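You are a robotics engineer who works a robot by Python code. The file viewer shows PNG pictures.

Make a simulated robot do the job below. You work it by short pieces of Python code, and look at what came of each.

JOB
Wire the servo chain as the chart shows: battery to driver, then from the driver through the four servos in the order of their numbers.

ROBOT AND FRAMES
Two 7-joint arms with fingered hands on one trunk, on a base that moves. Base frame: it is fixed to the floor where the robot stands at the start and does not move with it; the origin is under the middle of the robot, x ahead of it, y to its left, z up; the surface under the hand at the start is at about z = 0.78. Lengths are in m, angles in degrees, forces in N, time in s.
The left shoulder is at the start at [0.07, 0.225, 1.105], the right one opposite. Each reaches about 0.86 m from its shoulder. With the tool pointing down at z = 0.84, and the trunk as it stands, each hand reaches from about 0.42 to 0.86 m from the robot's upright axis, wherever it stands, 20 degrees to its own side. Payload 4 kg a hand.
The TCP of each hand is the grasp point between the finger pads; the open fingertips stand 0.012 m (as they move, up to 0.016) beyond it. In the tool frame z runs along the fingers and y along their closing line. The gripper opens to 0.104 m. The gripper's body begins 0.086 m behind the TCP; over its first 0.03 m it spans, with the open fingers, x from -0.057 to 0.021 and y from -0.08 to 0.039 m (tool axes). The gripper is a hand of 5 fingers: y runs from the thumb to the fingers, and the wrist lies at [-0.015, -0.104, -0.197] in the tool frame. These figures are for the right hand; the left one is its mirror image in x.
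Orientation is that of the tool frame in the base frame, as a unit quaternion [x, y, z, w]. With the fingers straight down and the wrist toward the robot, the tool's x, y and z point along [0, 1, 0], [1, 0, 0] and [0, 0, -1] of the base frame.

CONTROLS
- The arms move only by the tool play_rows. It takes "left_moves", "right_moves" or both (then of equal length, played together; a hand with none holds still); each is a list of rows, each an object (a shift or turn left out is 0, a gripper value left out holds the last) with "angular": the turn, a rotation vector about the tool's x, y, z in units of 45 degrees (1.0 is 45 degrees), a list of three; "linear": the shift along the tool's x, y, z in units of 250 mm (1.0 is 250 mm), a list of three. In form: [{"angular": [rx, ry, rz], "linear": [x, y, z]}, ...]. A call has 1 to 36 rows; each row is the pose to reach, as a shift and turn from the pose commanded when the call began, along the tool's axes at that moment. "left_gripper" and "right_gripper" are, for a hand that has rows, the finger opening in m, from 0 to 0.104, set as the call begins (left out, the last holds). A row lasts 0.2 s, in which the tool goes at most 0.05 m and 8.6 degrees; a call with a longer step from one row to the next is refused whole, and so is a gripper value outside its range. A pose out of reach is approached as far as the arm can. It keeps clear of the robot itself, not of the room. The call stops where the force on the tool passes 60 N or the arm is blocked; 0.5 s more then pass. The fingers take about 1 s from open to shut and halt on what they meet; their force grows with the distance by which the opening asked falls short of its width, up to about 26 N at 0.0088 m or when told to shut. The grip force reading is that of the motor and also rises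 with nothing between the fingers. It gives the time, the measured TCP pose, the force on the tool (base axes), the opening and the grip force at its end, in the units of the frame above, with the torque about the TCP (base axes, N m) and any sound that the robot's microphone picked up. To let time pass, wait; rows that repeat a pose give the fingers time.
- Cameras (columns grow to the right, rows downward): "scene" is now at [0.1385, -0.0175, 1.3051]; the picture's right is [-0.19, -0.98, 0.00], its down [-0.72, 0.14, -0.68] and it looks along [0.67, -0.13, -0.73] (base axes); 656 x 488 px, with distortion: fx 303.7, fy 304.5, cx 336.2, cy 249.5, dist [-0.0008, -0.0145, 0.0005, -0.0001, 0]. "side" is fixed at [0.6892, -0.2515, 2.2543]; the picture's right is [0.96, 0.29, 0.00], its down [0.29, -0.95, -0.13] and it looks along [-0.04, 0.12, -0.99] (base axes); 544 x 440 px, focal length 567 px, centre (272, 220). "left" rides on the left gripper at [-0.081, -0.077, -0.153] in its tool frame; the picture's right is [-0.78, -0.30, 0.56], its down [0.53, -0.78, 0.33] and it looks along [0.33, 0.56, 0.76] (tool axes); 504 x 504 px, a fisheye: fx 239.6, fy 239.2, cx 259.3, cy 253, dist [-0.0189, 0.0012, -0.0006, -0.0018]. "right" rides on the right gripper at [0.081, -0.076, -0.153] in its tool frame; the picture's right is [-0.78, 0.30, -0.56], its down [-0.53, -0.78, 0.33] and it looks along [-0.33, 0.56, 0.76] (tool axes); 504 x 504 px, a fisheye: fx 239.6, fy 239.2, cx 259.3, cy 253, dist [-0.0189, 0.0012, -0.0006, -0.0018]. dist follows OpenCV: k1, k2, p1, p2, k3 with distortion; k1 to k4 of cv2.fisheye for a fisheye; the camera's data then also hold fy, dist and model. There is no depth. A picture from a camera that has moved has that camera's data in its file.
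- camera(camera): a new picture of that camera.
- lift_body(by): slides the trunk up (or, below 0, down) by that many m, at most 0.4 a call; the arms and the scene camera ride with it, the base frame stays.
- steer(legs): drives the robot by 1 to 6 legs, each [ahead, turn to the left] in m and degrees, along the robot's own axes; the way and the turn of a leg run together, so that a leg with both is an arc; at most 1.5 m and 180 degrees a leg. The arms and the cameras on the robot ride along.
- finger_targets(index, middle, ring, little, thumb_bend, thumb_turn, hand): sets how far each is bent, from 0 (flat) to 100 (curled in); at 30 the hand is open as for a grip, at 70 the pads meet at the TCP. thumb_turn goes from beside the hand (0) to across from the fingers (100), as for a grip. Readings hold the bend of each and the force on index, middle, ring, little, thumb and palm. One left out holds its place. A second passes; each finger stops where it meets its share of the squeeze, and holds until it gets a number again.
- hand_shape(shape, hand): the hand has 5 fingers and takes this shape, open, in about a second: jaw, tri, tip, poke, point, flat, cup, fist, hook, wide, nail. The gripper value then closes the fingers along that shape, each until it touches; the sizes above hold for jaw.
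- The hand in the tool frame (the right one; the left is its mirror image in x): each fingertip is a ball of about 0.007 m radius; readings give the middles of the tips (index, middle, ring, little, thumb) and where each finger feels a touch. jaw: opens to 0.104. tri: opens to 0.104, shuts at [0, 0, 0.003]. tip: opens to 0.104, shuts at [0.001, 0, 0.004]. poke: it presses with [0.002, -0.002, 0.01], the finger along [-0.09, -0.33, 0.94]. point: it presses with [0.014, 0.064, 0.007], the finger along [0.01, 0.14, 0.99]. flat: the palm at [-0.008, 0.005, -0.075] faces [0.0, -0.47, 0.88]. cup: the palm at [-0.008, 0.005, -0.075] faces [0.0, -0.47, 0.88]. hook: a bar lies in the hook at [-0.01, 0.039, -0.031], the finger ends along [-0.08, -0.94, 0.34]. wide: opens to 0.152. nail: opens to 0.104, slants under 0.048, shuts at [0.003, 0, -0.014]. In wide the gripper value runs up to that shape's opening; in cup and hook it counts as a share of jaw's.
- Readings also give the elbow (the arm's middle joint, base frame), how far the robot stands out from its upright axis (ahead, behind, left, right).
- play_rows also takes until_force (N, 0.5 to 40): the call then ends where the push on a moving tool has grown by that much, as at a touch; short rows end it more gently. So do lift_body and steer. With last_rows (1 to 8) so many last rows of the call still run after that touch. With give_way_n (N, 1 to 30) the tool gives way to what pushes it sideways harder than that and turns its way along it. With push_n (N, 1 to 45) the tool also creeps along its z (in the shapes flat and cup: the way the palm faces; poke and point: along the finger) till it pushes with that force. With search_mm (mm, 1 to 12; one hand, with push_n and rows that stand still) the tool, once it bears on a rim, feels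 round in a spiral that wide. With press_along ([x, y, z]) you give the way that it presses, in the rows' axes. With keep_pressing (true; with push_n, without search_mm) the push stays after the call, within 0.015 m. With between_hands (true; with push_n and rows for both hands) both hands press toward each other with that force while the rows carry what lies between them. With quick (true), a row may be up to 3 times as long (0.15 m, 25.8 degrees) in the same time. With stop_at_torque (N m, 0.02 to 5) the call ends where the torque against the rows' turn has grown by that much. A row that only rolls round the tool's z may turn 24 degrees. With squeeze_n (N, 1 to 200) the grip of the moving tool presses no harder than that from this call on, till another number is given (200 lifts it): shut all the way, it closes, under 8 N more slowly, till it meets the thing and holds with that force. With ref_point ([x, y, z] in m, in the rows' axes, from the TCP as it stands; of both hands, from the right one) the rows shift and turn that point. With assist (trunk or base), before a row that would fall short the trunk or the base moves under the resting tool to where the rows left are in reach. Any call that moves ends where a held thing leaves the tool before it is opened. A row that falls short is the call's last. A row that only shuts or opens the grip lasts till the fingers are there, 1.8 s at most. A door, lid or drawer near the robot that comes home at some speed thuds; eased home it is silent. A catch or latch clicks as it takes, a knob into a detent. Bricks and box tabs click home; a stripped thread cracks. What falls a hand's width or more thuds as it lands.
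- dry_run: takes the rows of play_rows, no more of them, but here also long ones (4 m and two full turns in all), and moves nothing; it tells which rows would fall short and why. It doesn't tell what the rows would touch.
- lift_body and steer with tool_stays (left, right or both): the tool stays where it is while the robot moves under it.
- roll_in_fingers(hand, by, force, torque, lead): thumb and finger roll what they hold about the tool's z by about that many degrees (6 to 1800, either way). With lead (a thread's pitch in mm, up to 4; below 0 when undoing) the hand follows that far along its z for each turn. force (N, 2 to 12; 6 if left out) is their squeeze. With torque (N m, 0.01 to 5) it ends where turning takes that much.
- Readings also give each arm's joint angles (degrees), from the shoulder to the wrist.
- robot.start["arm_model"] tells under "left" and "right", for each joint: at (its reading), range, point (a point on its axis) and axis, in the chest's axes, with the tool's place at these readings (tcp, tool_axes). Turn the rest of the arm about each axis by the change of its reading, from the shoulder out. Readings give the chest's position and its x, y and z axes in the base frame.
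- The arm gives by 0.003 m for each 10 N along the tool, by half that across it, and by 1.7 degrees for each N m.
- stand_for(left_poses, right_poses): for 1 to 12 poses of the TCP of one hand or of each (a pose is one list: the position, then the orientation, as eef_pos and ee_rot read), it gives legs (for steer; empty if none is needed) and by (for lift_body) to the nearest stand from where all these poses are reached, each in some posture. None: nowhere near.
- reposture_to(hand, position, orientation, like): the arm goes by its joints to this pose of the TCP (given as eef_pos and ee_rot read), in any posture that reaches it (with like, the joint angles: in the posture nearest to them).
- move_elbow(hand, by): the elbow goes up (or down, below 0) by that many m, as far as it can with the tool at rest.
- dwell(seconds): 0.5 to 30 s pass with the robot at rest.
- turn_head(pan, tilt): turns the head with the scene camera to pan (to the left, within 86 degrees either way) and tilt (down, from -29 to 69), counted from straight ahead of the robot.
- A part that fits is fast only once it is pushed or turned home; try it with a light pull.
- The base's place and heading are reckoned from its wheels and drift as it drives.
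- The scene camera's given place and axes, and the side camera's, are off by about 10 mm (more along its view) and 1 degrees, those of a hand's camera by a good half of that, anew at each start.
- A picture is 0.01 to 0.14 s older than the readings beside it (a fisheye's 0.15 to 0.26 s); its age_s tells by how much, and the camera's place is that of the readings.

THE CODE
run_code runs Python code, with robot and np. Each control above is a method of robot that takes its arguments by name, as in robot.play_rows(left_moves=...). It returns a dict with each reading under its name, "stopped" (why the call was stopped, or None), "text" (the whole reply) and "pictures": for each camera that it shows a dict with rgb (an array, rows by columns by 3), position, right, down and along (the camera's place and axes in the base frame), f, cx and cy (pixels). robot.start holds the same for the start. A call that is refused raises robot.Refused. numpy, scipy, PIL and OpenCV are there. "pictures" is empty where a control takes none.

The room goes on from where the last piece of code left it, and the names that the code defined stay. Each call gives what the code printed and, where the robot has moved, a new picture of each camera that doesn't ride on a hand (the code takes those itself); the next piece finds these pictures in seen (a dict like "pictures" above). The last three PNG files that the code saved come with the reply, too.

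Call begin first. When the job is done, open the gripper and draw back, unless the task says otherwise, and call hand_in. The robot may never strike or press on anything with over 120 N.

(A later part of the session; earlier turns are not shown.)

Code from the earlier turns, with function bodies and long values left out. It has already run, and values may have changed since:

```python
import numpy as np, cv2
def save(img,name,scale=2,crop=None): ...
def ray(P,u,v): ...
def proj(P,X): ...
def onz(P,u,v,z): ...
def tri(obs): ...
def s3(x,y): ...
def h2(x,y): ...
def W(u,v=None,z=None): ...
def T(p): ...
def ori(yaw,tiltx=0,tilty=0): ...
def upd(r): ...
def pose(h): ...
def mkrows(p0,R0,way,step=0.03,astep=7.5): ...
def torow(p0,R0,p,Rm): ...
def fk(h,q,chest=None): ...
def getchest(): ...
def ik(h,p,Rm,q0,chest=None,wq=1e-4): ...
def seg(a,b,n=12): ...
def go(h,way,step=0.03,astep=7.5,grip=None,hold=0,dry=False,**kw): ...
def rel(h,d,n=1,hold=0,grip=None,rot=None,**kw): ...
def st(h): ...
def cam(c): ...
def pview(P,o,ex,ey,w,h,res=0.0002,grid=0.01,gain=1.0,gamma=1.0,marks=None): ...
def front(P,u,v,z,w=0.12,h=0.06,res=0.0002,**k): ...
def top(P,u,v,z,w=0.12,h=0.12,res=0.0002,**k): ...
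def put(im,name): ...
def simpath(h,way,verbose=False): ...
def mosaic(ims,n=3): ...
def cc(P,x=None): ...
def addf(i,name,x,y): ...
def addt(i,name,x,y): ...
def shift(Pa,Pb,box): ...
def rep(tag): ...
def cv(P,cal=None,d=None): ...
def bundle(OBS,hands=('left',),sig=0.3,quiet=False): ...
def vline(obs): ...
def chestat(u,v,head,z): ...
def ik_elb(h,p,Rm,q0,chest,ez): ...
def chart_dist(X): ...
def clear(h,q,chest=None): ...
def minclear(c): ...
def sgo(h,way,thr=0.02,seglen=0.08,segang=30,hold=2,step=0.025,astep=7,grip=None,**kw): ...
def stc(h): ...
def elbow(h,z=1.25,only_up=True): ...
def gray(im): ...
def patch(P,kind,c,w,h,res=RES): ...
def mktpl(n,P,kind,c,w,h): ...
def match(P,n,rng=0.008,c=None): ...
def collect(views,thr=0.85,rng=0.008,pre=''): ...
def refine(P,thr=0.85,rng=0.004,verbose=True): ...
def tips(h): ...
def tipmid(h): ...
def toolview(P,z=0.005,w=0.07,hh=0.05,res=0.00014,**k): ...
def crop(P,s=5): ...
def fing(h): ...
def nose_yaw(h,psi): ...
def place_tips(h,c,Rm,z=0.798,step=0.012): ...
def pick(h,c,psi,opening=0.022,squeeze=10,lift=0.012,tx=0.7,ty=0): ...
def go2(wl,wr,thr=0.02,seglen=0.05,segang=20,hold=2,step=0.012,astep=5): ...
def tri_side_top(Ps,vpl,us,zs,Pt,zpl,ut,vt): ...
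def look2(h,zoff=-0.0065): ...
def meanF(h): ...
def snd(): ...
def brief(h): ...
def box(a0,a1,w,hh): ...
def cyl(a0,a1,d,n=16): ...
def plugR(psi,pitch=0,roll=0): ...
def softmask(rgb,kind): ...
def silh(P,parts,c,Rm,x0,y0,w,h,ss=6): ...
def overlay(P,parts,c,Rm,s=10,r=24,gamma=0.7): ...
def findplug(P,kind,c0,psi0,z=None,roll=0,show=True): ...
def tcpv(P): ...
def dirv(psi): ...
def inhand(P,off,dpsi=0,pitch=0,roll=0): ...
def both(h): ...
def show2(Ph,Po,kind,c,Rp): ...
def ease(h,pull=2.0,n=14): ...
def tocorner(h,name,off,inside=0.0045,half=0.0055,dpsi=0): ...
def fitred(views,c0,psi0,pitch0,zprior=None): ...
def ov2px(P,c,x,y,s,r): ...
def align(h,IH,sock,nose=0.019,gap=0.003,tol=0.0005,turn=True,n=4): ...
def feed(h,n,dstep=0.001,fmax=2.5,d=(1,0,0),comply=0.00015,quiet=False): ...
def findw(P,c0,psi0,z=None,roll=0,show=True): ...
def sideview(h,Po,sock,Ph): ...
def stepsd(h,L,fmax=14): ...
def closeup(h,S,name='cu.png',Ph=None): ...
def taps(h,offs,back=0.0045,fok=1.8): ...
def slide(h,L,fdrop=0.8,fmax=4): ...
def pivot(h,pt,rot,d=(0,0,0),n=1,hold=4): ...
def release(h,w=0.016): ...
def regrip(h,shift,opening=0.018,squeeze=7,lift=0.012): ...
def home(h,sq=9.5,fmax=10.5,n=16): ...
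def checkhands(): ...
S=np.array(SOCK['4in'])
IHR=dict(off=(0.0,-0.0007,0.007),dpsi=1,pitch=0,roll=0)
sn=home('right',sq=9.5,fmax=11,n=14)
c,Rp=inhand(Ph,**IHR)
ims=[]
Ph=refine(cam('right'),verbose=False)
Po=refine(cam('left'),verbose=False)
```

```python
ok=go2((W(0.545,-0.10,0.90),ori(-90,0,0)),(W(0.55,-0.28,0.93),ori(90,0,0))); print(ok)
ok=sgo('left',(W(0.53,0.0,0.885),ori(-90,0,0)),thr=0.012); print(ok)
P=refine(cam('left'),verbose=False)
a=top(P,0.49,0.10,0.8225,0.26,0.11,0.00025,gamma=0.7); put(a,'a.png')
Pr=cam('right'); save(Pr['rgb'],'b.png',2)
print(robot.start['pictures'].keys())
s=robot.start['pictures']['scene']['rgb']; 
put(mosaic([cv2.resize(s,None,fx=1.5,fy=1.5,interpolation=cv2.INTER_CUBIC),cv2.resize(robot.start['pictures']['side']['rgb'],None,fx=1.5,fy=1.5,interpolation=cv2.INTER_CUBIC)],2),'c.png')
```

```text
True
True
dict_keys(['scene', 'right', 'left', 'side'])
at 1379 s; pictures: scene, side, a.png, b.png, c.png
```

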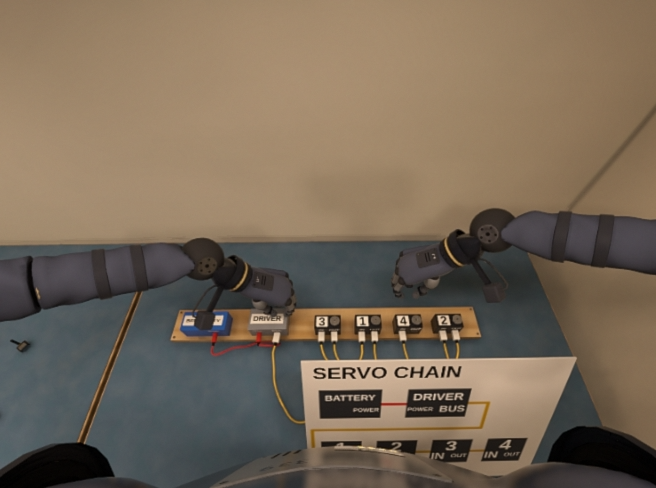

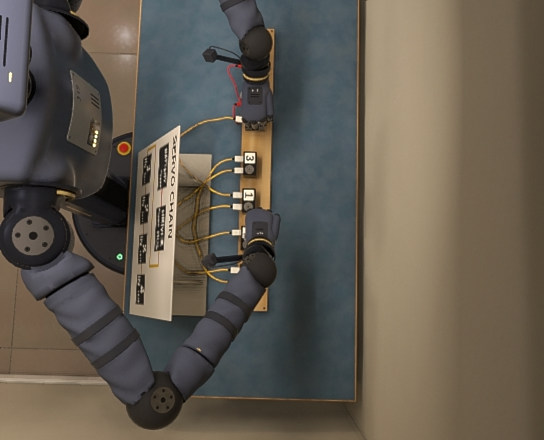

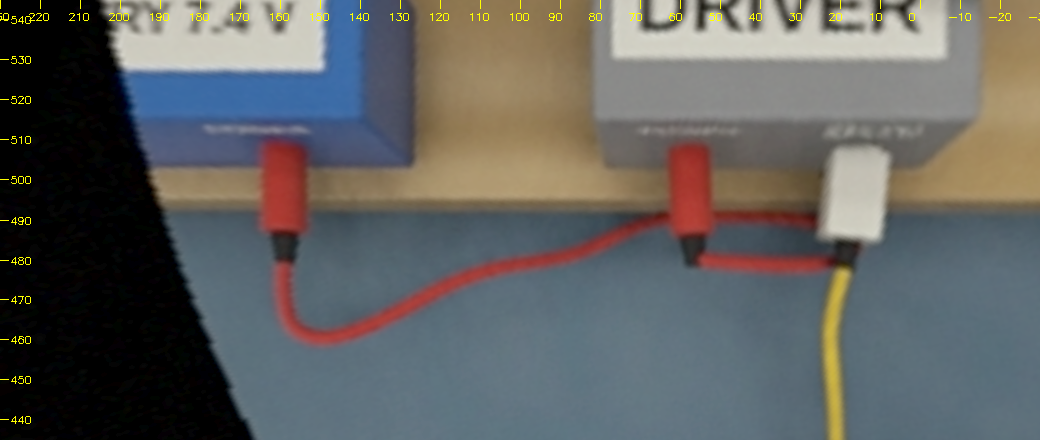

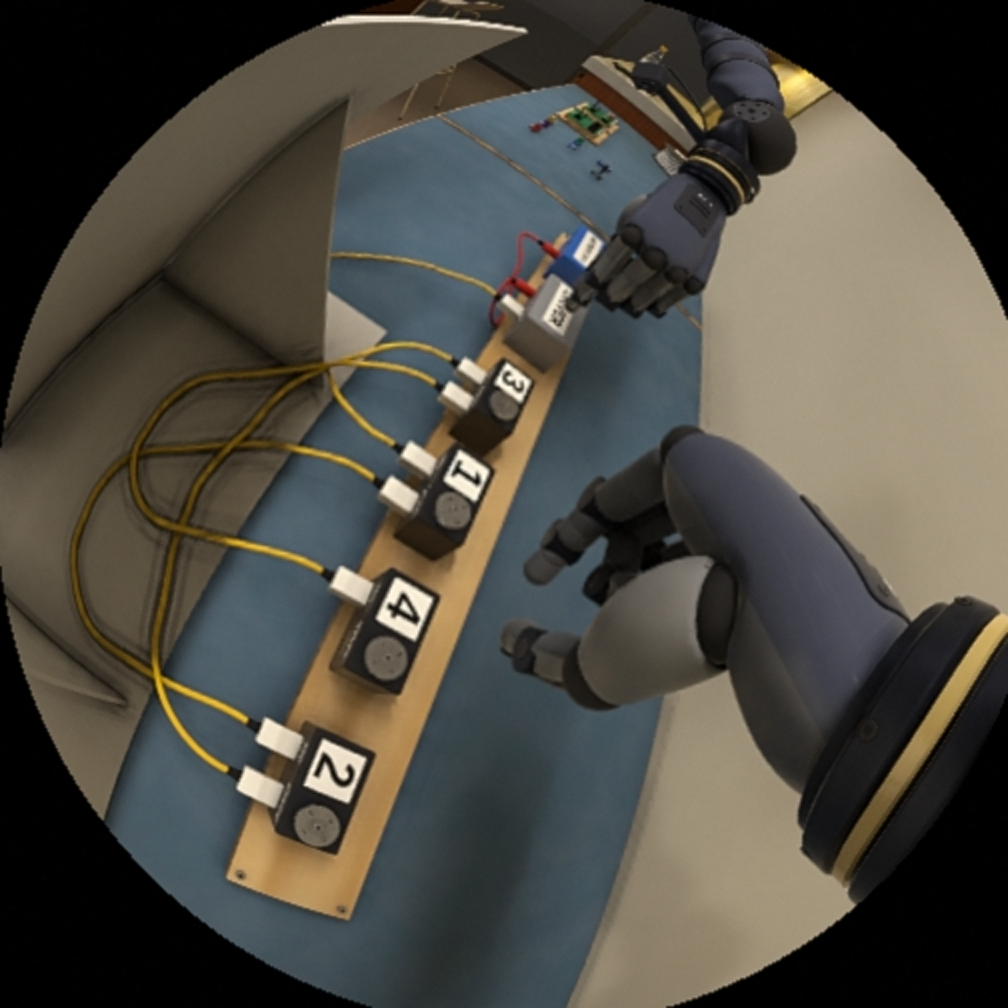

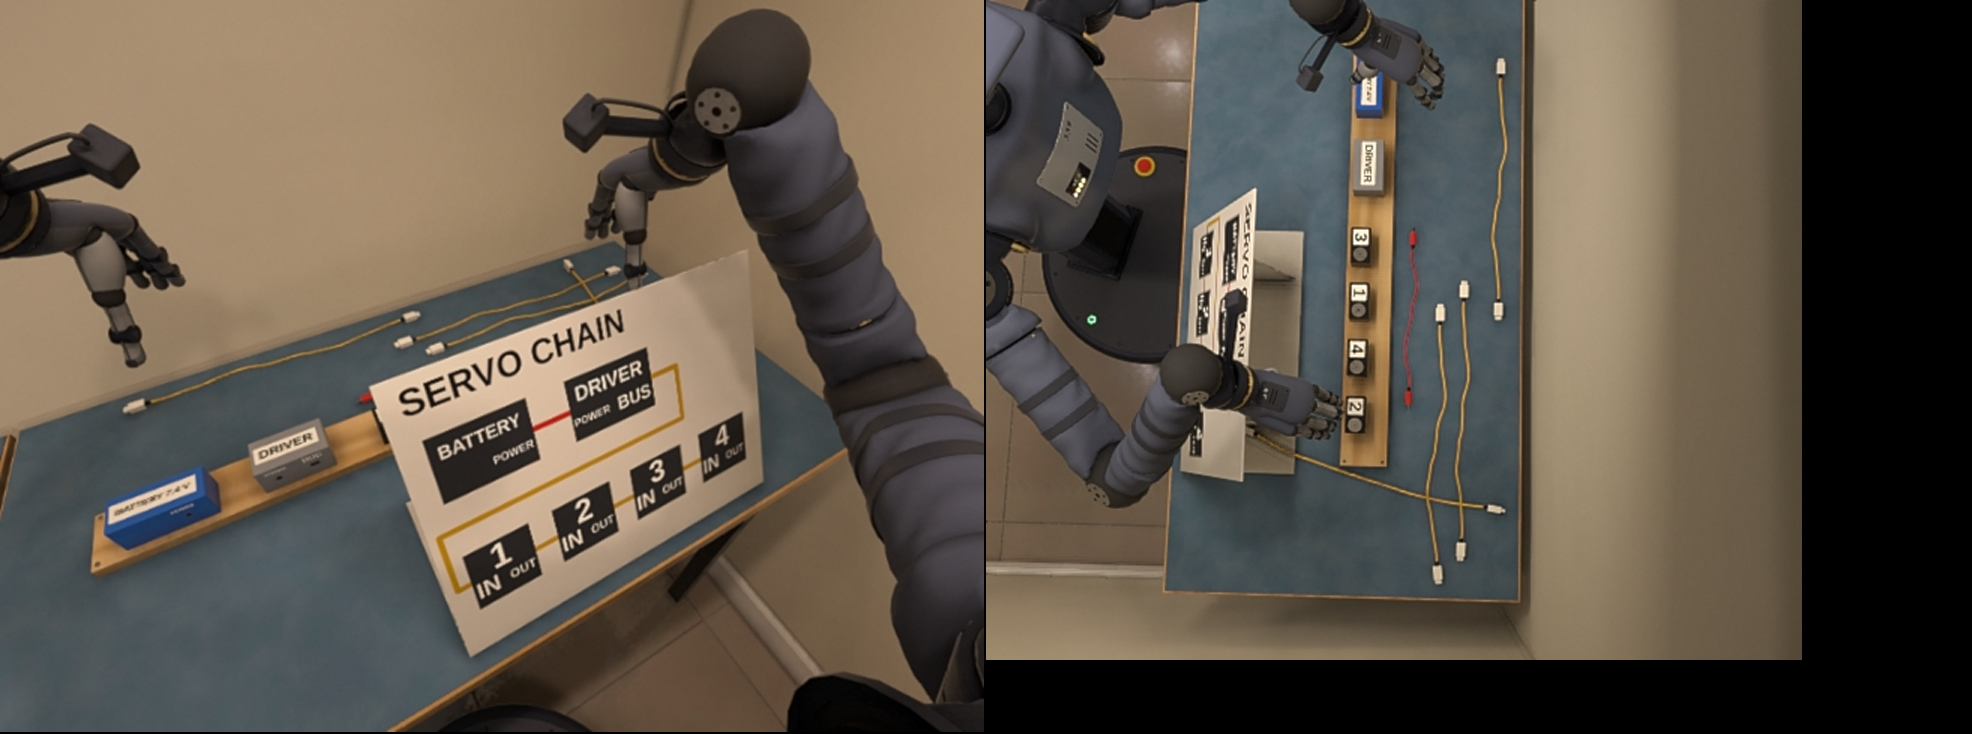

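```python
ok=go2((W(0.58,0.10,1.0),ori(-70,0,0)),(W(0.60,-0.33,1.03),ori(70,0,0))); print(ok)
ok=go2((W(0.58,0.26,1.08),ori(-45,0,0)),(W(0.63,-0.46,1.10),ori(45,0,0))); print(ok)
upd(robot.play_rows(left_moves=[{}]*6,right_moves=[{}]*6,left_gripper=0.09,right_gripper=0.09))
upd(robot.dwell(seconds=3)); print(snd()); st('left'); st('right')
put(top(cam('side'),0.47,-0.12,0.81,0.8,0.3,0.0007,grid=0.05),'a.png')
save(cam('scene')['rgb'][280:400,150:500],'b.png',3)
```

```text
True
True
[]
left t 1393.9 uvz [0.5802 0.2592 1.0803] yaw -45.2 zax [ 0.  0. -1.] F [ 0.  -0.7  0.9] w 0.0906 gf 0.0 q [75.0, 88.0, -82.0, 110.0, 106.0, -51.0, -32.0] elb [0.22  0.432 1.31 ]
right t 1393.9 uvz [ 0.6294 -0.4598  1.1034] yaw 45.1 zax [-0.002 -0.003 -1.   ] F [0.8 0.1 0.1] w 0.0919 gf 0.2 q [94.0, 81.0, -97.0, 107.0, 103.0, -52.0, -23.0] elb [ 0.28  -0.666  1.321]
at 1394 s; pictures: scene, side, a.png, b.png
```

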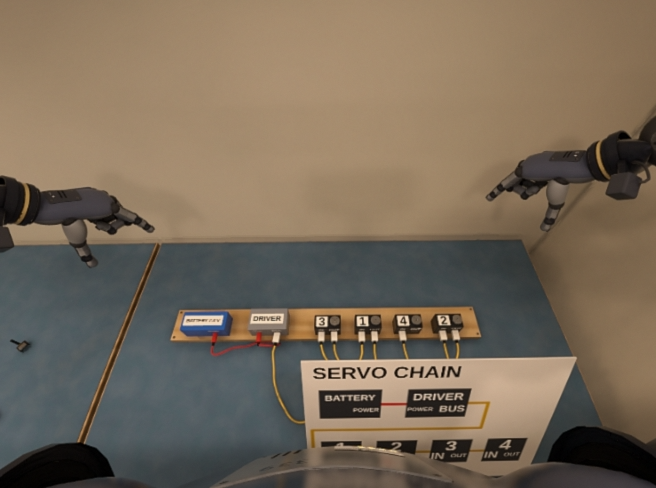

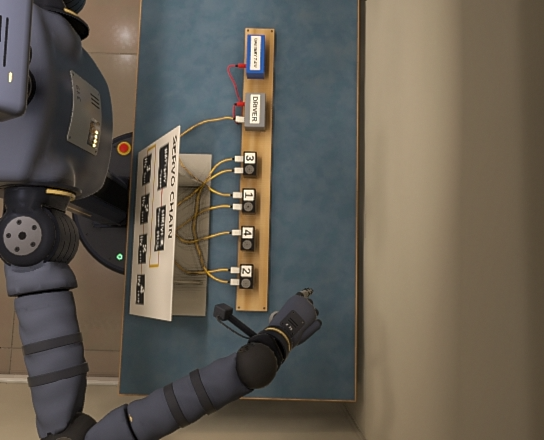

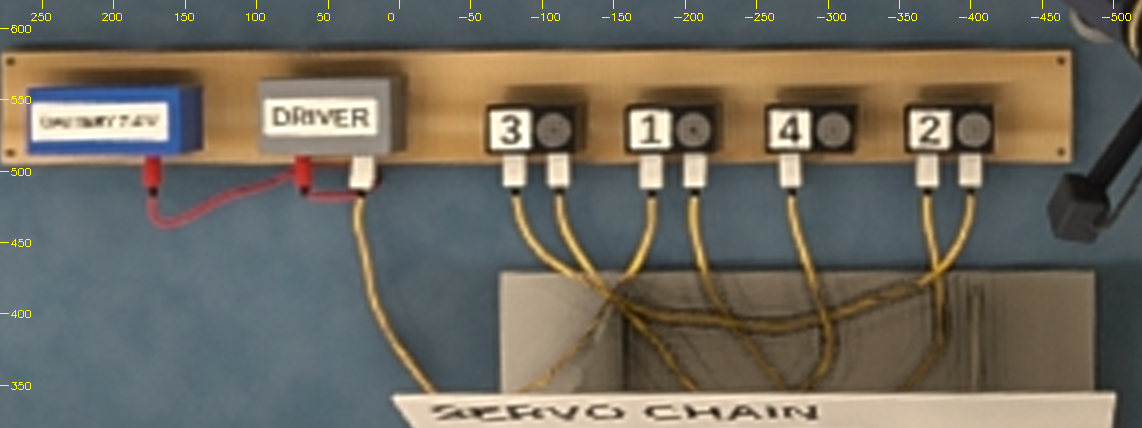

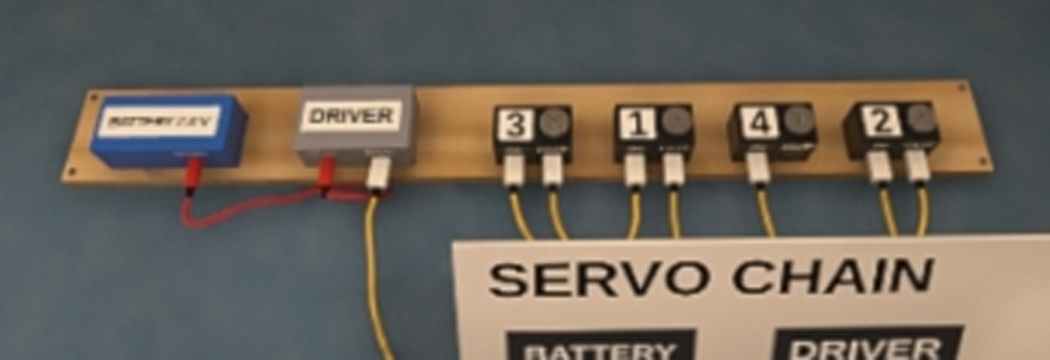

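Request:
hand_in()

```text
Handed in.
```

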